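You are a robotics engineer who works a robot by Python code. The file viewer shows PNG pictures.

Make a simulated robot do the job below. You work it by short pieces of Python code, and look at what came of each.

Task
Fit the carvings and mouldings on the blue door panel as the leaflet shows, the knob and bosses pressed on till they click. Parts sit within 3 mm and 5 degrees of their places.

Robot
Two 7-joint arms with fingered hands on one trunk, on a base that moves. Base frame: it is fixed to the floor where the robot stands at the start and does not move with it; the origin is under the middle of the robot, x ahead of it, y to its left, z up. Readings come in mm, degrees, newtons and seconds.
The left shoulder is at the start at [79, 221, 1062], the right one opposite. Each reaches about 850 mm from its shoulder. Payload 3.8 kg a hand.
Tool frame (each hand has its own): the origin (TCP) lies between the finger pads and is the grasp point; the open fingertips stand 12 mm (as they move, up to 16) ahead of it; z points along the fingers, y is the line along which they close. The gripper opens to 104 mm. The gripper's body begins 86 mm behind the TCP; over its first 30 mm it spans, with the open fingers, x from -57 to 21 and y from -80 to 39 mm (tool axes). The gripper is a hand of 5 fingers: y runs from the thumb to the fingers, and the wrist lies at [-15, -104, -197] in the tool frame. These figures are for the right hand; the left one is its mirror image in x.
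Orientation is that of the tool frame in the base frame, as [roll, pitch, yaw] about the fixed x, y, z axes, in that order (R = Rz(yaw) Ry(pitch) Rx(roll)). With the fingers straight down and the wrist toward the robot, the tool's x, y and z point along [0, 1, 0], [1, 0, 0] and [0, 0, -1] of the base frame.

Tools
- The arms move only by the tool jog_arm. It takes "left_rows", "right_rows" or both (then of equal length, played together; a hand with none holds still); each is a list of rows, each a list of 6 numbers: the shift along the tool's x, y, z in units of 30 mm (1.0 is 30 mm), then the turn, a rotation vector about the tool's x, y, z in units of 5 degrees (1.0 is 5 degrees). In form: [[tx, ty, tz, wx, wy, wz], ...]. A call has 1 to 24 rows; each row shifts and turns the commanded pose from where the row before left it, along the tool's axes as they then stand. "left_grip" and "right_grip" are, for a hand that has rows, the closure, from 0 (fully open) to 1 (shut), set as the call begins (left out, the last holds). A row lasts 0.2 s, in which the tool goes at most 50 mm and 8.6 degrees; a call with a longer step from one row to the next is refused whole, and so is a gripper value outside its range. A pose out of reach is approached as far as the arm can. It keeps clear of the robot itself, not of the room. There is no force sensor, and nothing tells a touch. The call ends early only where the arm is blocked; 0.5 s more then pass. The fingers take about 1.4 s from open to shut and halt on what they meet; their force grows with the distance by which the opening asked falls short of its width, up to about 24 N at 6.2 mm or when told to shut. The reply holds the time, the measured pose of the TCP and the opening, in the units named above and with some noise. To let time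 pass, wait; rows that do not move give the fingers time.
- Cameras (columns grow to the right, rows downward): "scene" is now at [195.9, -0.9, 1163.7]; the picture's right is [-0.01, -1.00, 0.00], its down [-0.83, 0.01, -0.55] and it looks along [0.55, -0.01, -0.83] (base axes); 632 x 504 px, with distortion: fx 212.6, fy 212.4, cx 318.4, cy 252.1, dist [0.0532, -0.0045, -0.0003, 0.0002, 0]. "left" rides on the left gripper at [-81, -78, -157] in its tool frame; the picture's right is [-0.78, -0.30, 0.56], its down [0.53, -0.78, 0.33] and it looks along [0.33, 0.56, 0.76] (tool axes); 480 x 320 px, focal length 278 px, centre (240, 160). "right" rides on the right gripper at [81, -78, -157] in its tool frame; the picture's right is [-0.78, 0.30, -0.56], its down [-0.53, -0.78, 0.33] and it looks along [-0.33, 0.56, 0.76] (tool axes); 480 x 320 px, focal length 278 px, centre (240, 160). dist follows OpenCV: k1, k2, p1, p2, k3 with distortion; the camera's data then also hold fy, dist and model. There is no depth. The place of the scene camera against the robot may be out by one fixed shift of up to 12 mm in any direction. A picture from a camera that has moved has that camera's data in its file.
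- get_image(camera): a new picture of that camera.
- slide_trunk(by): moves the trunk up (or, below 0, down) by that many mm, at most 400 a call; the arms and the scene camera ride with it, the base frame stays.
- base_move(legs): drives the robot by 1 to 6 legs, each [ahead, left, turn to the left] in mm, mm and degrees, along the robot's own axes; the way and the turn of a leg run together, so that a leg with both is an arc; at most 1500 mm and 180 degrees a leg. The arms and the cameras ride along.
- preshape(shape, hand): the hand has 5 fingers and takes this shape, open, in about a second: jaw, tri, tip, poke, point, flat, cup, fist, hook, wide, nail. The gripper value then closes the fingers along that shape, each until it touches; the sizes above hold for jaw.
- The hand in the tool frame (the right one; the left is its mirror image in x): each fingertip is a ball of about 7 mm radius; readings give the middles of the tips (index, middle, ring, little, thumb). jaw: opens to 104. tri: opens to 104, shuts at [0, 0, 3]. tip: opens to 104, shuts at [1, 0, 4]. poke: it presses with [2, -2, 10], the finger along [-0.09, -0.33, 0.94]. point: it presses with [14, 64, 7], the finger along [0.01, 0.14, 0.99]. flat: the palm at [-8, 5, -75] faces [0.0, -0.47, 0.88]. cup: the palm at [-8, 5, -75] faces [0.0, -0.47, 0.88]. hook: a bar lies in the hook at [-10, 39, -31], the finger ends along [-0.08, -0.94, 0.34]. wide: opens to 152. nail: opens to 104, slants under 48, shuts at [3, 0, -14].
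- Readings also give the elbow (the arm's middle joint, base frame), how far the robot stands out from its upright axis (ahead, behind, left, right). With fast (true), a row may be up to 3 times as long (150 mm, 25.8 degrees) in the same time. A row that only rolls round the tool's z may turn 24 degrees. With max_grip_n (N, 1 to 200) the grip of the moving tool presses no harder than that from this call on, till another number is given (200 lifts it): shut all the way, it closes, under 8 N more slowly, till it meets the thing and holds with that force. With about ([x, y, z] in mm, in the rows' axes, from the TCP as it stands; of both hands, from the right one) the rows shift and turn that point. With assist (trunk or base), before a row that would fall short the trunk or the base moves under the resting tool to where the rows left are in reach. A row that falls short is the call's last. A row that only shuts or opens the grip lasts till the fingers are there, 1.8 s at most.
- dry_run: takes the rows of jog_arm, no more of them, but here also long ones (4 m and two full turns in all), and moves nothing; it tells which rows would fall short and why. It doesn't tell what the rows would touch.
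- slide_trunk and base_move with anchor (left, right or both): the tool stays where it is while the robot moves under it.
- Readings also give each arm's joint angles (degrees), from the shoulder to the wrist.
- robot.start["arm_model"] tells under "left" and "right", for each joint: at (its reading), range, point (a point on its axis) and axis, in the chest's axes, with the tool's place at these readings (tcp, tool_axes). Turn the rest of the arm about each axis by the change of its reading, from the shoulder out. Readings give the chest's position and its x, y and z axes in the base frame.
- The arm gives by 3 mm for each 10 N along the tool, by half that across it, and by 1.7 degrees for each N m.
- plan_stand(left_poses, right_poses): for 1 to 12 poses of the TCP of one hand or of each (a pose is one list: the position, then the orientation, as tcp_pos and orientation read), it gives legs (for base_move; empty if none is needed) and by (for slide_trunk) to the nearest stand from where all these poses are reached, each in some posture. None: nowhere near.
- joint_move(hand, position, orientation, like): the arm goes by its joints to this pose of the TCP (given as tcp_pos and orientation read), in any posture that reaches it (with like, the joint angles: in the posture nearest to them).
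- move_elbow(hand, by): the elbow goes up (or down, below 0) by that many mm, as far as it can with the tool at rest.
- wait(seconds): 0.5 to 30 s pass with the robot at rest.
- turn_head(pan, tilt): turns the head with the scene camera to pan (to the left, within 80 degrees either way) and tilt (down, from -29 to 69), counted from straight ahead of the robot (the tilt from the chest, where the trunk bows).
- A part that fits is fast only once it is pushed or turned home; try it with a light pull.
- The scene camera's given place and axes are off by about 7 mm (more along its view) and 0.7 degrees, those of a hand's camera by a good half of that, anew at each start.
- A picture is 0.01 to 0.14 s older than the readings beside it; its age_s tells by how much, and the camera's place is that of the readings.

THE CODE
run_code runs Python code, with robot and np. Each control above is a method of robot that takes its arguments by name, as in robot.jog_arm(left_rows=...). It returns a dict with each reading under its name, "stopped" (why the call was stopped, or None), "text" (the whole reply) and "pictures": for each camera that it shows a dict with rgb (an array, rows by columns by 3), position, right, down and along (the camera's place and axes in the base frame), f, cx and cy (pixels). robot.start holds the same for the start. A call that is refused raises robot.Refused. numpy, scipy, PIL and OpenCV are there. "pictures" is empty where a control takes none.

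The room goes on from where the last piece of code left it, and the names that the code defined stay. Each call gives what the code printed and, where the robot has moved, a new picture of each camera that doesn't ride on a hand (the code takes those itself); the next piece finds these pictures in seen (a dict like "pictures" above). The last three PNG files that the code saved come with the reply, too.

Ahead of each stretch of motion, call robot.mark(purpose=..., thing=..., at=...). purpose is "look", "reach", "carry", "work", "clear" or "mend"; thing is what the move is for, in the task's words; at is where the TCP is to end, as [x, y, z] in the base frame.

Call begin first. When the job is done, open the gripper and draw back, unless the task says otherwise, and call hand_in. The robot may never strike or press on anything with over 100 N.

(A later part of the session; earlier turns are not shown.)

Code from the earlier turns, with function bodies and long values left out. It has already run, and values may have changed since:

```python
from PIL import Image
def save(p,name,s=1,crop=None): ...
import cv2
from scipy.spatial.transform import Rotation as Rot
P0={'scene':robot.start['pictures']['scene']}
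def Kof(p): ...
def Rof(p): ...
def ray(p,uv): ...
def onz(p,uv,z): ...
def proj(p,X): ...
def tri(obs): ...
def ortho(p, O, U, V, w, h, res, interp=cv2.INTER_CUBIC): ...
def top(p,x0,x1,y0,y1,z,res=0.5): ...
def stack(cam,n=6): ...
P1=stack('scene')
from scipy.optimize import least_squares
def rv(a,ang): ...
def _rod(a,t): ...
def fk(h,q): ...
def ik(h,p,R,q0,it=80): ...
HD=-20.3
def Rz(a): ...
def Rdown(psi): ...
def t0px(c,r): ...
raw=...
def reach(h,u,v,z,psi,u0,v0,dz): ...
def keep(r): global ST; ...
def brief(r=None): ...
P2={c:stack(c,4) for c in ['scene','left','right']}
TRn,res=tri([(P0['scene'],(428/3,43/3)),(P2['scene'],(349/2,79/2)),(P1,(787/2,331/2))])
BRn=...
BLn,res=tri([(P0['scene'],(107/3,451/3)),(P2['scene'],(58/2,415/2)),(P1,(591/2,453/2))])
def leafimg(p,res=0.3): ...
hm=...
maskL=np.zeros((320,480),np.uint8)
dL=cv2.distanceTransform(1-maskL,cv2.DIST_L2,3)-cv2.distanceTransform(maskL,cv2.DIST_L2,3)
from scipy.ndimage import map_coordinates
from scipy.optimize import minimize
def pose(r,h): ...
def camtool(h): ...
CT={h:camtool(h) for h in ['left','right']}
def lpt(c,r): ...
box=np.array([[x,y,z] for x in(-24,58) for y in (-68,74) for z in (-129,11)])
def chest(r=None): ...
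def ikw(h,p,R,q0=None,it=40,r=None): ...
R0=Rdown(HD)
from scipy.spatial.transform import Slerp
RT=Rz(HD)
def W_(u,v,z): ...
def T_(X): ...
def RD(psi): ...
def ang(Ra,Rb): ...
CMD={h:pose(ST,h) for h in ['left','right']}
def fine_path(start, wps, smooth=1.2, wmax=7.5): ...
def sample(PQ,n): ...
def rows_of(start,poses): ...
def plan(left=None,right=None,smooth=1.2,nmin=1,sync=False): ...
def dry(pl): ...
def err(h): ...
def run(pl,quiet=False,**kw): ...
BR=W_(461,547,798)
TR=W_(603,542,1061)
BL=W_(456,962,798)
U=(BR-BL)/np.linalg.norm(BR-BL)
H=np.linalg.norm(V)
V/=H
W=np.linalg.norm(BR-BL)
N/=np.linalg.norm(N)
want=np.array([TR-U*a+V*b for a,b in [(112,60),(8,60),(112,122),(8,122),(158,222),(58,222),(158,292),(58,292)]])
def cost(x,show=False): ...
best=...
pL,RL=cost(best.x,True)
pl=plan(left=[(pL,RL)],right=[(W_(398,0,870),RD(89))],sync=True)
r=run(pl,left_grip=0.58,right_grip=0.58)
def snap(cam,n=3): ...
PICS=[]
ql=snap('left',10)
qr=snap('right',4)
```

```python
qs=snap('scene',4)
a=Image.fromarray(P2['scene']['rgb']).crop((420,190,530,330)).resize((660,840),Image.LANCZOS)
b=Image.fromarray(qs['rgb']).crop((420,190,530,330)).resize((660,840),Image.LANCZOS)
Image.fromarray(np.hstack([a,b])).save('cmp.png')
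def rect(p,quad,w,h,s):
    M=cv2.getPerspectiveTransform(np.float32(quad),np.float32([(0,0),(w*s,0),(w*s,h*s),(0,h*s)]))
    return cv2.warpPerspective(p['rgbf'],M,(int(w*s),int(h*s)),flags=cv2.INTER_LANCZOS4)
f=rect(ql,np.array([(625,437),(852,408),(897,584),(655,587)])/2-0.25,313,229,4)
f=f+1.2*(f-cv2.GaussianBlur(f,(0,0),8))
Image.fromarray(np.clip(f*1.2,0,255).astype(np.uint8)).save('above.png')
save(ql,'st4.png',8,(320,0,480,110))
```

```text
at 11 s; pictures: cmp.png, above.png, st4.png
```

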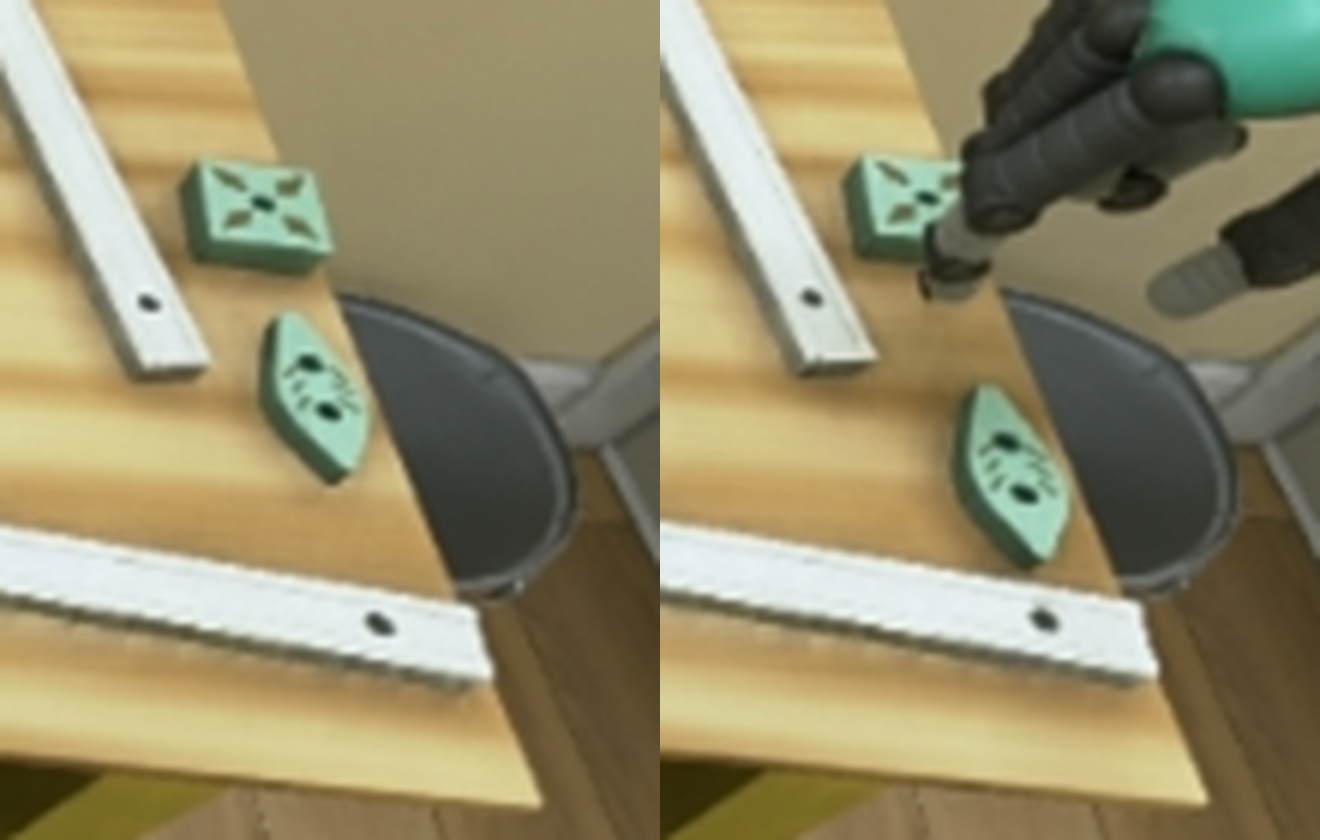

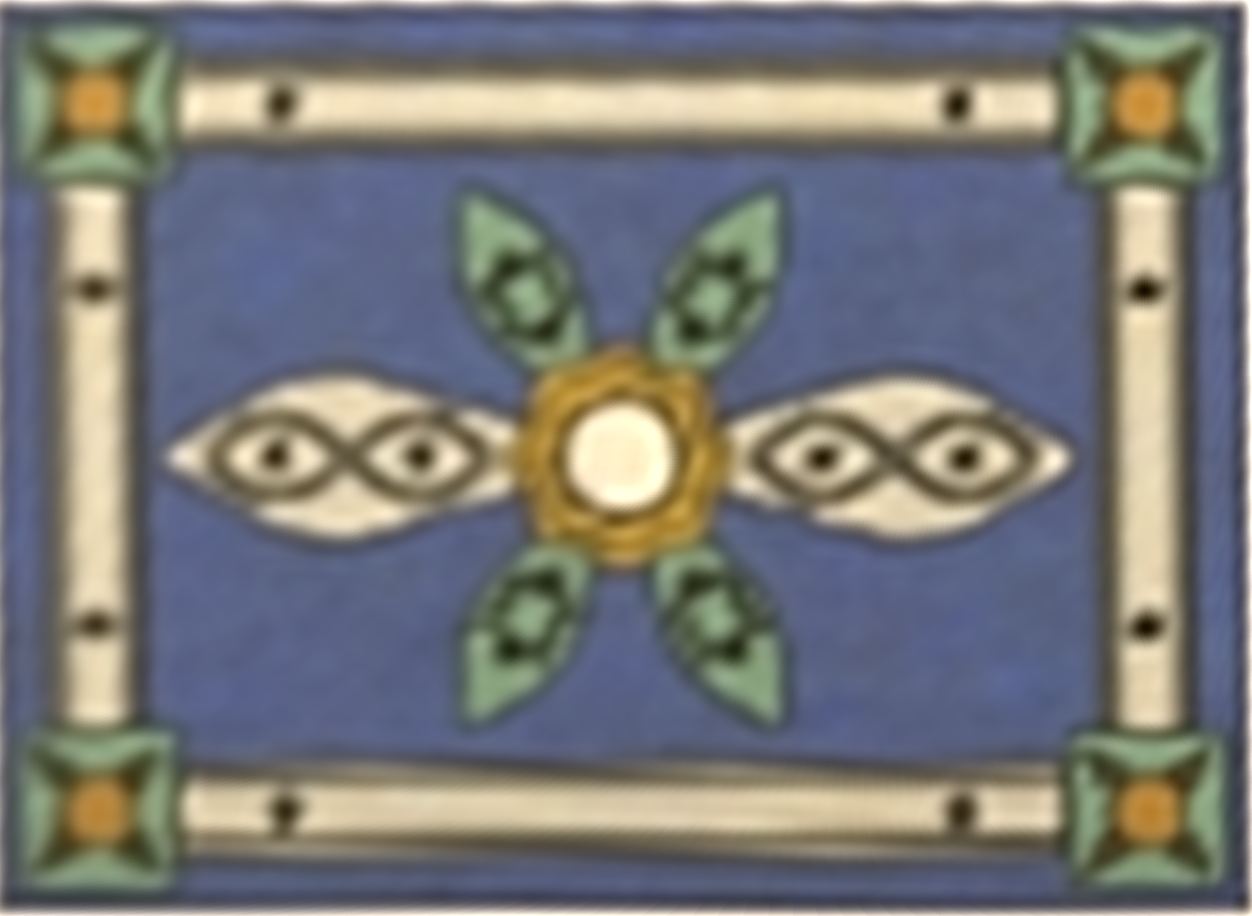

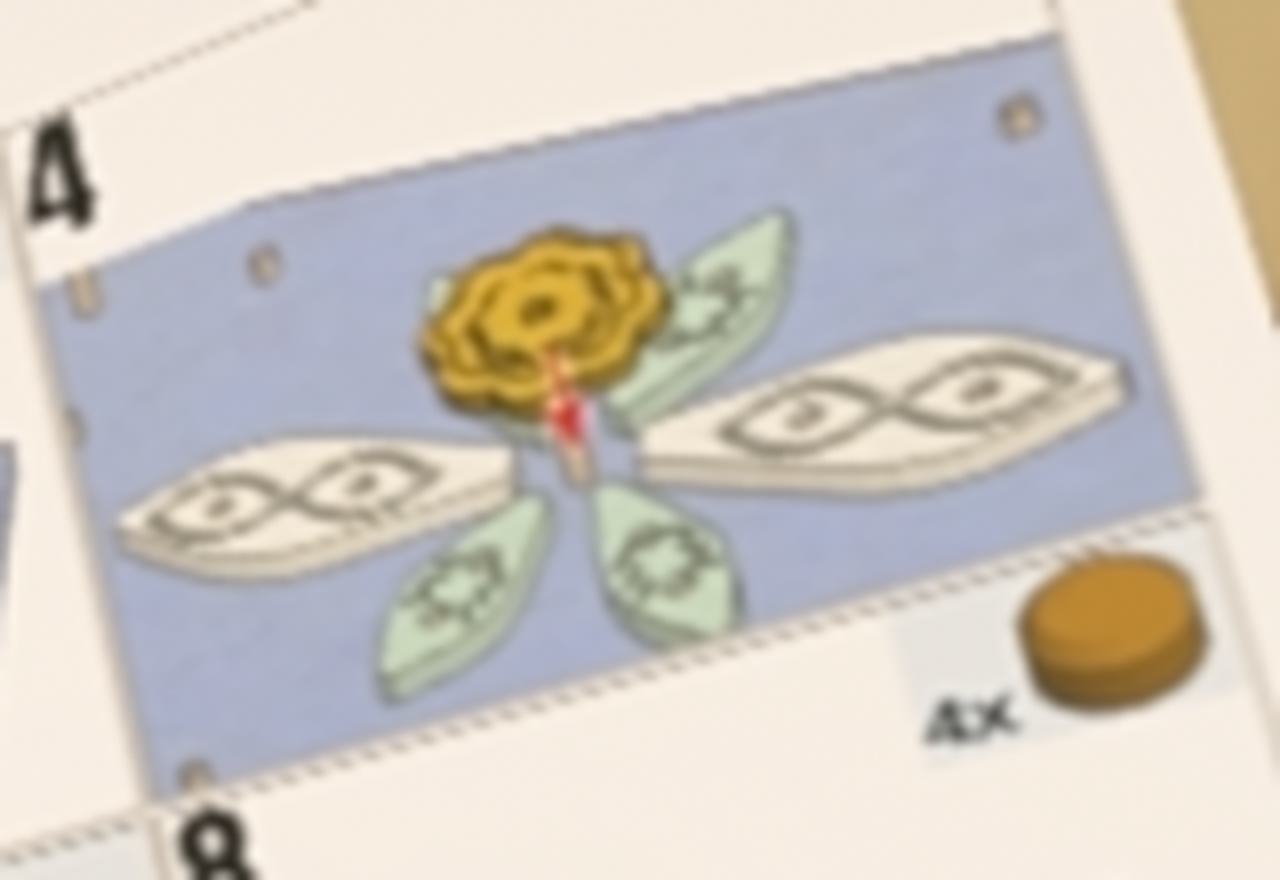

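```python
def topT(p,u,v,z,hw,res=0.2,a=0,hh=None,key='rgb'):
    # top view about (u,v) in table axes; up in the picture = heading a
    hh=hh or hw
    f=RT@Rz(a)@np.array([1,0,0.]);l=RT@Rz(a)@np.array([0,1,0.])
    q=p if key=='rgb' else dict(p,rgb=p[key])
    return ortho(q,W_(u,v,z)+f*hh+l*hw,-l,-f,2*hw+res/2,2*hh+res/2,res)
print(T_(onz(qr,[(316/2,398/2),(354.5/2,420/2)],803)))
hs=T_(onz(qr,np.array([(316,398),(354.5,420)])/2-0.25,803));c=hs.mean(0);d=hs[0]-hs[1];a=np.degrees(np.arctan2(d[1],d[0]))
A=topT(qr,c[0],c[1],803,22,0.1,a,40)
# leaflet step 4: homography from hole places on the top plane of the parts
src=np.array([(225,505),(362,485),(803,413),(987,390),(478,562),(436,607),(652,540),(678,582),(686,325),(728,288)])/8+[320,0]-0.44
e=lambda r,t:(r*np.cos(np.radians(t)),r*np.sin(np.radians(t)))
dst=np.array([e(87,180),e(50,180),e(50,0),e(87,0),e(36,240),e(55,240),e(36,300),e(55,300),e(36,60),e(55,60)])
Hm,_=cv2.findHomography(dst,src);print(cv2.perspectiveTransform(dst[None],Hm)[0]-src)
def draw_leaf(Hm,t,r=45.5,hw=22,hh=40,res=0.1):
    xs,ys=np.meshgrid(np.arange(-hw,hw,res),np.arange(hh,-hh,-res));ca,sa=np.cos(np.radians(t)),np.sin(np.radians(t))
    X=np.stack([(r+ys)*ca+xs*sa,(r+ys)*sa-xs*ca],-1);m=cv2.perspectiveTransform(X,Hm).astype(np.float32)
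    return np.clip(cv2.remap(ql['rgbf'],m[...,0],m[...,1],cv2.INTER_CUBIC),0,255).astype(np.uint8)
Image.fromarray(np.hstack([A[:800,:440]]+[draw_leaf(Hm,t) for t in (240,300,60)])).save('cmp.png')
Ha=cv2.getPerspectiveTransform(np.float32([(-156.5,114.5),(156.5,114.5),(156.5,-114.5),(-156.5,-114.5)]),np.float32(np.array([(625,437),(852,408),(897,584),(655,587)])/2-0.25))
Image.fromarray(np.hstack([draw_leaf(Ha,t) for t in (240,300,60,120)])).save('cmp2.png')
```

```text
[[357.2   6.7 803. ]
 [376.    6.1 803. ]]
[[-0.6 -0.2]
 [ 0.9 -0.5]
 [ 0.7  0.2]
 [ 0.  -0.3]
 [ 0.9 -0.6]
 [-0.2  0.9]
 [-1.  -0.5]
 [-0.   0.1]
 [-0.9  1.8]
 [ 0.3 -0.9]]
at 11 s; pictures: cmp.png, cmp2.png
```

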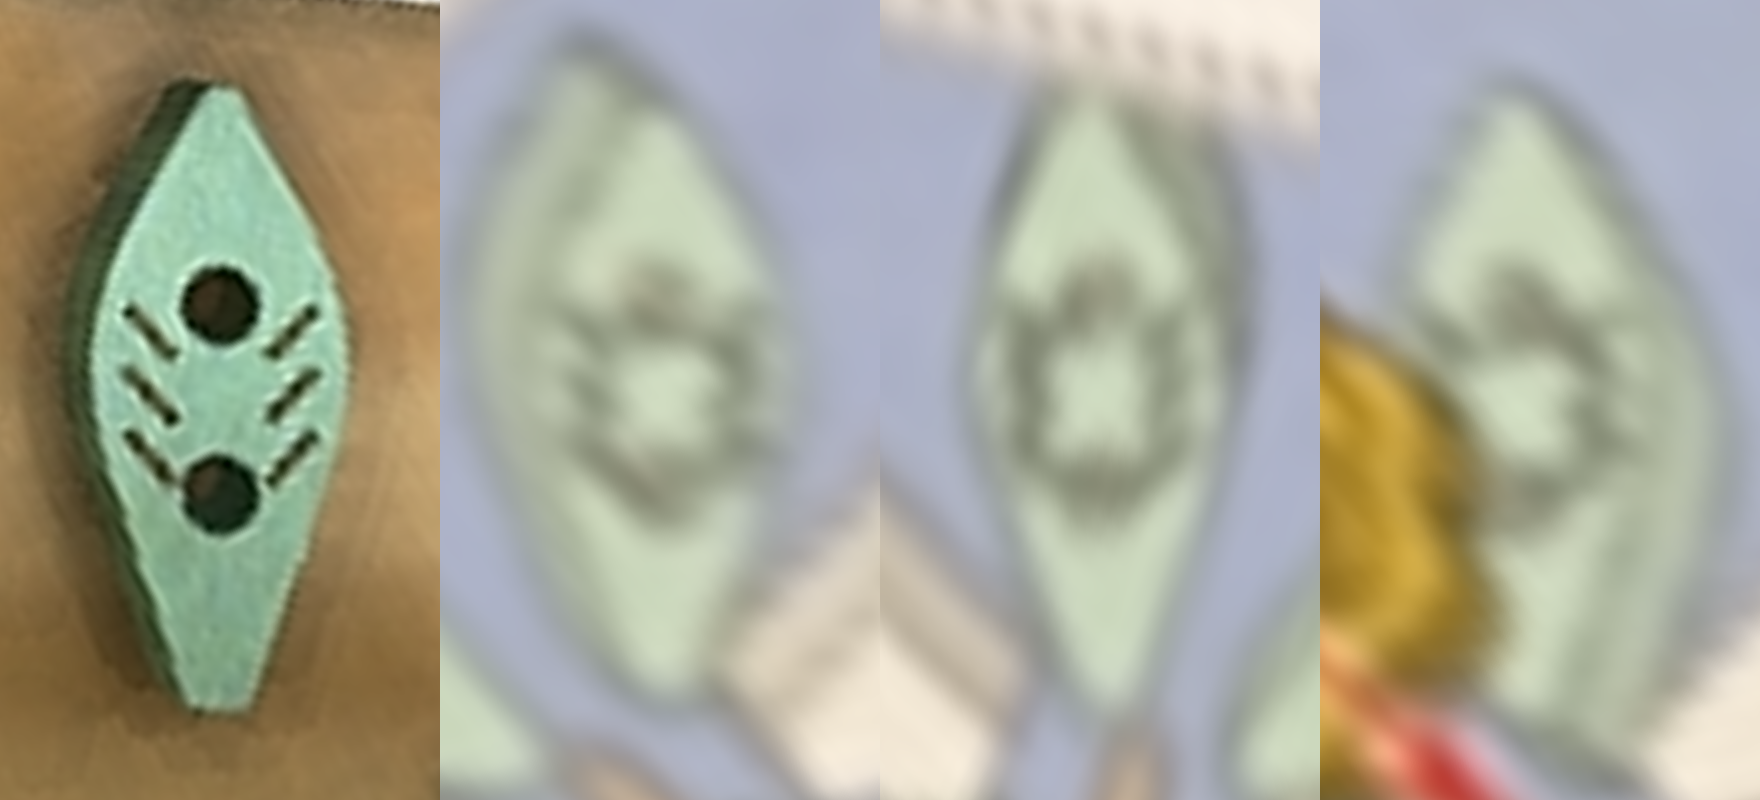

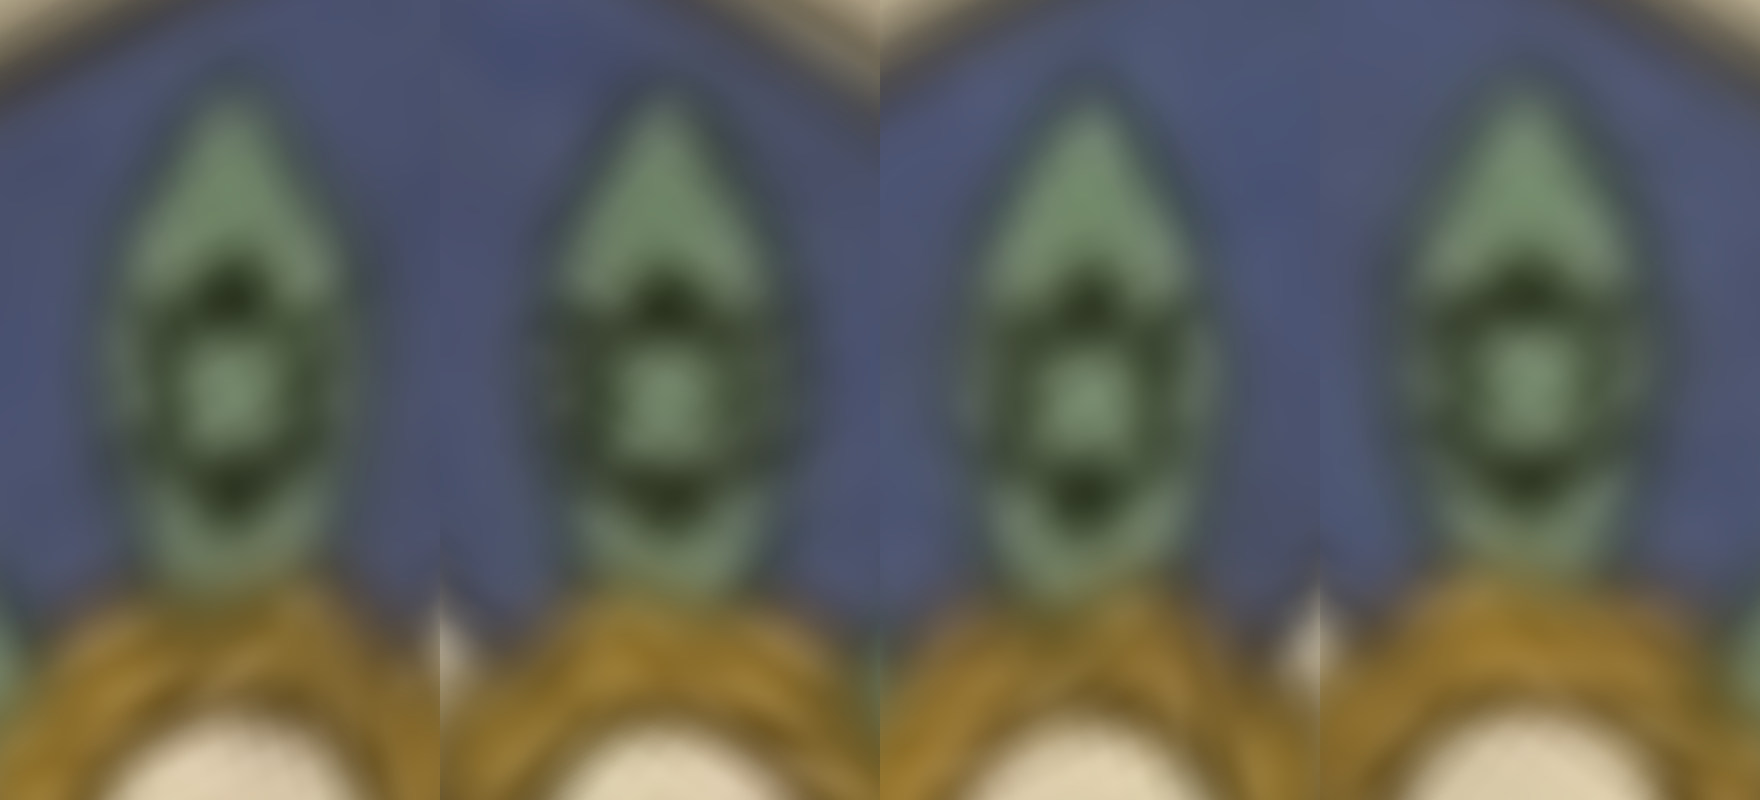

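```python
save(qr,'a.png',7,(180,0,400,130))
save(PICS[0],'b.png',8,(130,90,270,210))
save(PICS[3],'c.png',8,(330,170,470,290))
print([(i,q['cam']) for i,q in enumerate(PICS)])
```

```text
[(0, 'scene'), (1, 'left'), (2, 'right'), (3, 'scene'), (4, 'scene'), (5, 'left'), (6, 'right'), (7, 'left'), (8, 'right'), (9, 'scene')]
at 11 s; pictures: a.png, b.png, c.png
```

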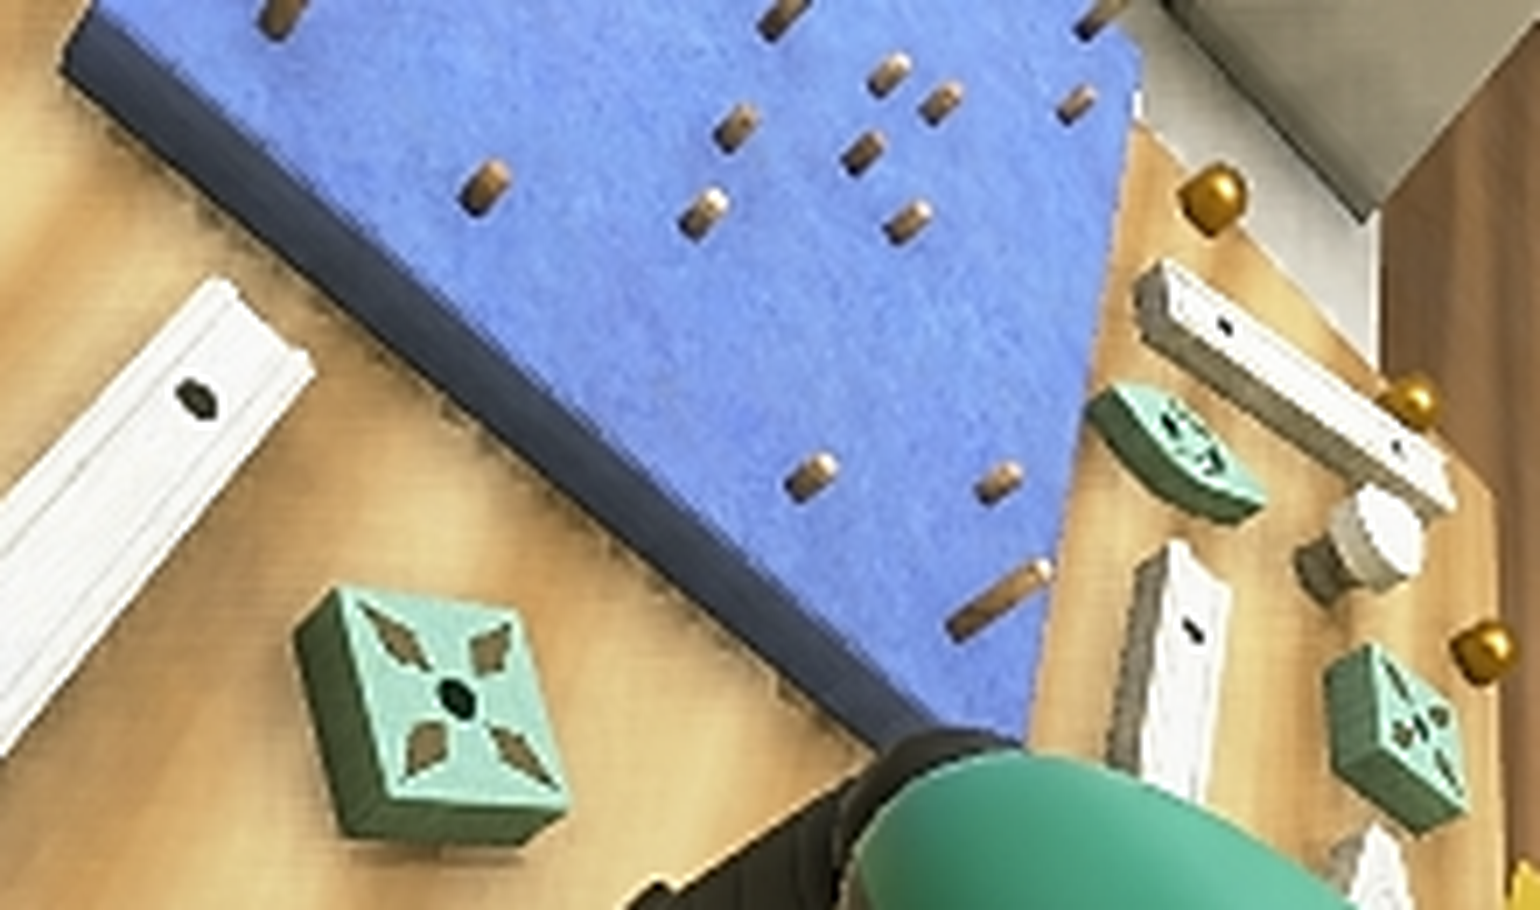

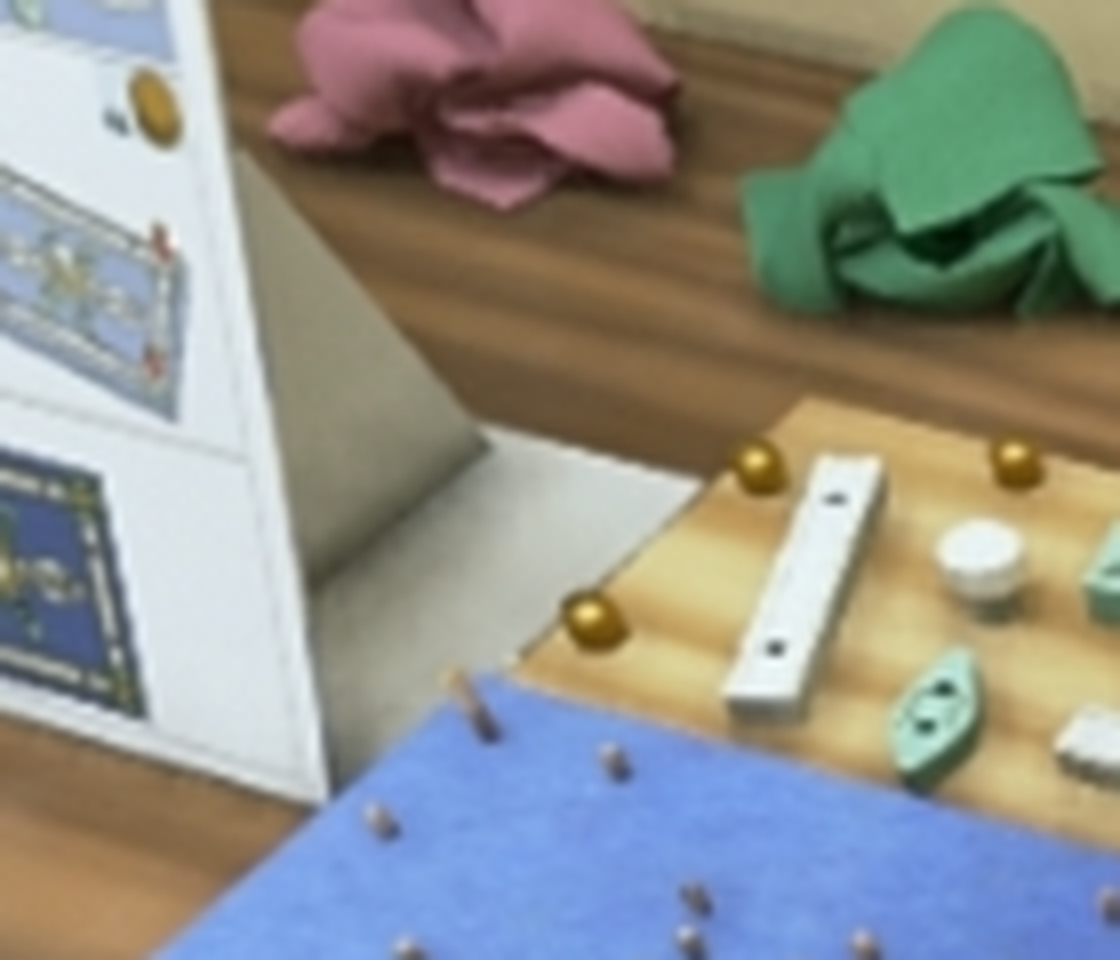

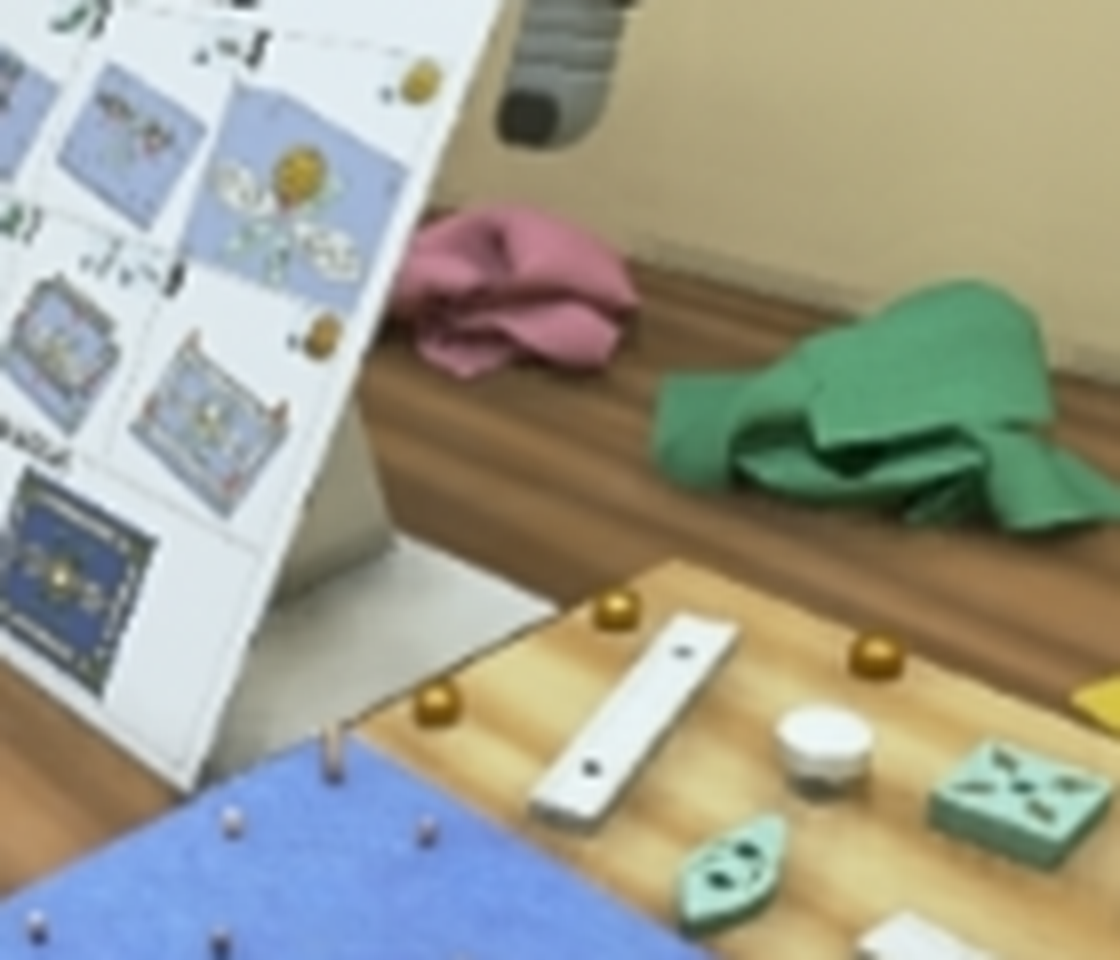

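```python
from scipy.special import erf
from scipy.ndimage import gaussian_filter
COR={c:np.zeros(6) for c in ['scene','left','right']}   # mm, deg in camera axes
def camT(q,cor=None):
    cor=COR[q['cam']] if cor is None else cor
    if 'R0' not in q: q['R0']=RT.T@Rof(q);q['p0']=RT.T@np.array(q['position'],float)
    R=q['R0']@Rot.from_rotvec(np.radians(cor[3:])).as_matrix()
    return q['p0']+q['R0']@cor[:3],R
def prj(q,X,pr=None):
    p,R=pr or camT(q);Xc=(np.asarray(X,float)-p)@R
    x=Xc[...,0]/Xc[...,2];y=Xc[...,1]/Xc[...,2]
    if 'dist' in q:
        d=q['dist'];r2=x*x+y*y;k=1+d[0]*r2+d[1]*r2**2
        x,y=x*k+2*d[2]*x*y+d[3]*(r2+2*x*x),y*k+d[2]*(r2+2*y*y)+2*d[3]*x*y
    o=np.stack([q['f']*x+q['cx']-0.5,q.get('fy',q['f'])*y+q['cy']-0.5],-1)
    o[Xc[...,2]<5]=-1e4
    return o
def unp(q,uv,z,pr=None):
    p,R=pr or camT(q);K,d=Kof(q);uv=np.array(uv,float)
    x=cv2.undistortPoints((uv+0.5).reshape(-1,1,2),K,d).reshape(-1,2);v=np.c_[x,np.ones(len(x))]@R.T
    r=p+v*((z-p[2])/v[:,2])[:,None];return r if uv.ndim>1 else r[0]
def imf(q): return q['rgbf'] if 'rgbf' in q else q['rgb'].astype(np.float32)
def topv(q,u,v,z,hw,res=0.2,a=0,hh=None,pr=None):
    hh=hh or hw;f=Rz(a)[:,0];l=Rz(a)[:,1]
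    xs,ys=np.meshgrid(np.arange(-hw,hw+res/2,res),np.arange(hh,-hh-res/2,-res))
    m=prj(q,np.array([u,v,z])+ys[...,None]*f-xs[...,None]*l,pr).astype(np.float32)
    return cv2.remap(imf(q),m[...,0],m[...,1],cv2.INTER_CUBIC)
def u8(a): return np.clip(a,0,255).astype(np.uint8)
SIG={'scene':0.65,'left':0.8,'right':0.5}
TH=np.linspace(0,2*np.pi,32,endpoint=False);DIRS=np.c_[np.cos(TH),np.sin(TH)];CIRC=np.c_[DIRS,np.zeros(32)]
def window(q,pts,m):
    h,w=q['rgb'].shape[:2];lo=np.floor(pts.min(0)-m).astype(int);hi=np.ceil(pts.max(0)+m).astype(int)
    if lo[0]<0 or lo[1]<0 or hi[0]>=w or hi[1]>=h: return None
    xs,ys=np.meshgrid(np.arange(lo[0],hi[0]+1),np.arange(lo[1],hi[1]+1));return np.c_[xs.ravel(),ys.ravel()]
def sdist(px,pts,sh=0): return ((px-sh)@DIRS.T-(pts@DIRS.T).max(0)).max(1)
def blob(q,pts,S,search,margin=2.2,sign=1):
    # fit a blurred convex silhouette pts (darker than its surround in S) ; returns shift, grow, contrast, rms
    if np.abs(pts).max()>2000: return None
    sg=SIG[q['cam']];sh=np.zeros(2)
    px=window(q,pts,margin+1)
    if px is None: return None
    if search>0:
        d=sdist(px,pts);k=d<margin;pk=px[k];t=0.5*(1+erf(d[k]/sg/1.414));t-=t.mean();t/=np.linalg.norm(t)
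        best=-1e9;h,w=S.shape
        for dx in range(-search,search+1):
            for dy in range(-search,search+1):
                y=S[np.clip(pk[:,1]+dy,0,h-1),np.clip(pk[:,0]+dx,0,w-1)];y=y-y.mean();sc=(y@t)**2/np.linalg.norm(y+1e-6)*np.sign(y@t)*(1-0.3*(dx*dx+dy*dy)/(2*search**2))
                if sc>best: best=sc;sh=np.array([dx,dy],float)
    g=0
    for it in range(2):
        px=window(q,pts+sh,margin+1)
        if px is None: return None
        px=px[sdist(px,pts,sh)<margin+max(g,0)];y=S[px[:,1],px[:,0]]
        def f(x,full=False):
            t=0.5*(1+erf((sdist(px,pts,x[:2])-x[2])/sg/1.414));A=np.c_[t,np.ones(len(t))]
            c=np.linalg.lstsq(A,y,rcond=None)[0];r=A@c-y
            return (c,r) if full else r
        o=least_squares(f,np.r_[sh,g],diff_step=None,max_nfev=25);sh=o.x[:2];g=o.x[2]
    c,r=f(o.x,True);return sh,g,c,r.std()
def sigs(q):
    if 'Sb' not in q:
        I=imf(q);q['Sb']=I[...,2]-0.75*I[...,0];q['Sg']=I[...,1].copy();q['Sr']=I[...,0].copy()
    return q
def find_hole(q,X,search=3,r=4.0,margin=1.6,pr=None):
    sigs(q);pts=prj(q,np.array(X)+CIRC*r,pr);b=blob(q,pts,q['Sg'],search,margin)
    if b is None: return None
    sh,g,c,rms=b;sc=np.sqrt(cv2.contourArea(pts.astype(np.float32))/np.pi)
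    ok=c[0]>60 and rms<0.13*c[0] and abs(g)<0.3*sc+0.3
    return dict(uv=prj(q,np.array(X),pr)+sh,sh=sh,g=g/sc*r,c=c,rms=rms,ok=ok,sc=sc)
def dowel_pts(q,X,h,r,pr=None):
    X=np.array(X);return prj(q,np.r_[X+CIRC*r,X+CIRC*r+[0,0,h-1.],X+CIRC*(r-1)+[0,0,h]],pr)
def find_dowel(q,X,h,search=3,r=3.0,pr=None):
    sigs(q);pts=dowel_pts(q,X,h,r,pr);b=blob(q,pts,q['Sb'],search,2.2)
    if b is None: return None
    sh,g,c,rms=b;sc=r*q['f']/np.linalg.norm(np.array(X)-camT(q)[0])
    ok=c[0]>45 and c[0]+c[1]>65 and rms<0.115*c[0] and abs(g)<0.3*sc+0.35
    return dict(uv=prj(q,np.array(X)+[0,0,h/2],pr)+sh,sh=sh,g=g/sc*r,c=c,rms=rms,ok=ok,sc=sc)
PAN=dict(u=405.,v=386.,a=0.,z=808.,cu=89.,cv=131.,mv=83.,mu=42.,s1=50.,s2=86.,l1=36.,l2=55.,la=30.)
HS={'s':9.,'c':23.,'m':28.}
def dowels(P=None):
    P=P or PAN;D={'ctr':(0,0,'m')}
    for su,a in((1,'F'),(-1,'N')):
        for sv,b in((1,'L'),(-1,'R')):
            D['c'+a+b]=(su*P['cu'],sv*P['cv'],'c');D['ml'+a+b]=(su*P['cu'],sv*P['mv'],'s');D['ms'+a+b]=(su*P['mu'],sv*P['cv'],'s')
            for k in '12': D['l'+k+a+b]=(su*P['l'+k]*np.cos(np.radians(P['la'])),sv*P['l'+k]*np.sin(np.radians(P['la'])),'s')
    for sv,b in((1,'L'),(-1,'R')):
        for k in '12': D['s'+k+b]=(0,sv*P['s'+k],'s')
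    c,s=np.cos(np.radians(P['a'])),np.sin(np.radians(P['a']))
    return {k:(np.array([P['u']+c*x-s*y,P['v']+s*x+c*y,P['z']]),HS[t]) for k,(x,y,t) in D.items()}
PTS={}
for k,v in raw.items():
    if k[0] in 'SCM':
        for i,a in enumerate(v): PTS[k+'ab'[i]]=T_(t0px(*a))+[-2,-2,0]
def overlay(q,name,s=2,crop=None,extra=None):
    im=cv2.resize(q['rgb'],None,fx=s,fy=s,interpolation=cv2.INTER_CUBIC)
    def pl(pts,col): cv2.polylines(im,[np.int32(((cv2.convexHull(np.float32(pts))+0.5)*s-0.5)*16)],True,col,1,cv2.LINE_AA,4)
    for k,(X,h) in dowels().items():
        pts=dowel_pts(q,X,h,3)
        if np.abs(pts).max()<2000: pl(pts,(255,0,0))
    for k,X in PTS.items():
        pts=prj(q,X+CIRC*4)
        if np.abs(pts).max()<2000: pl(pts,(255,0,255))
    for e in extra or []: cv2.polylines(im,[np.int32(((prj(q,e)+0.5)*s-0.5)*16)],True,(255,255,0),1,cv2.LINE_AA,4)
    if crop: im=im[int(crop[1]*s):int(crop[3]*s),int(crop[0]*s):int(crop[2]*s)]
    Image.fromarray(im).save(name)
overlay(PICS[8],'a.png',3);overlay(PICS[5],'b.png',3);overlay(PICS[4],'c.png',4,(170,140,520,330))
```

```text
at 11 s; pictures: a.png, b.png, c.png
```

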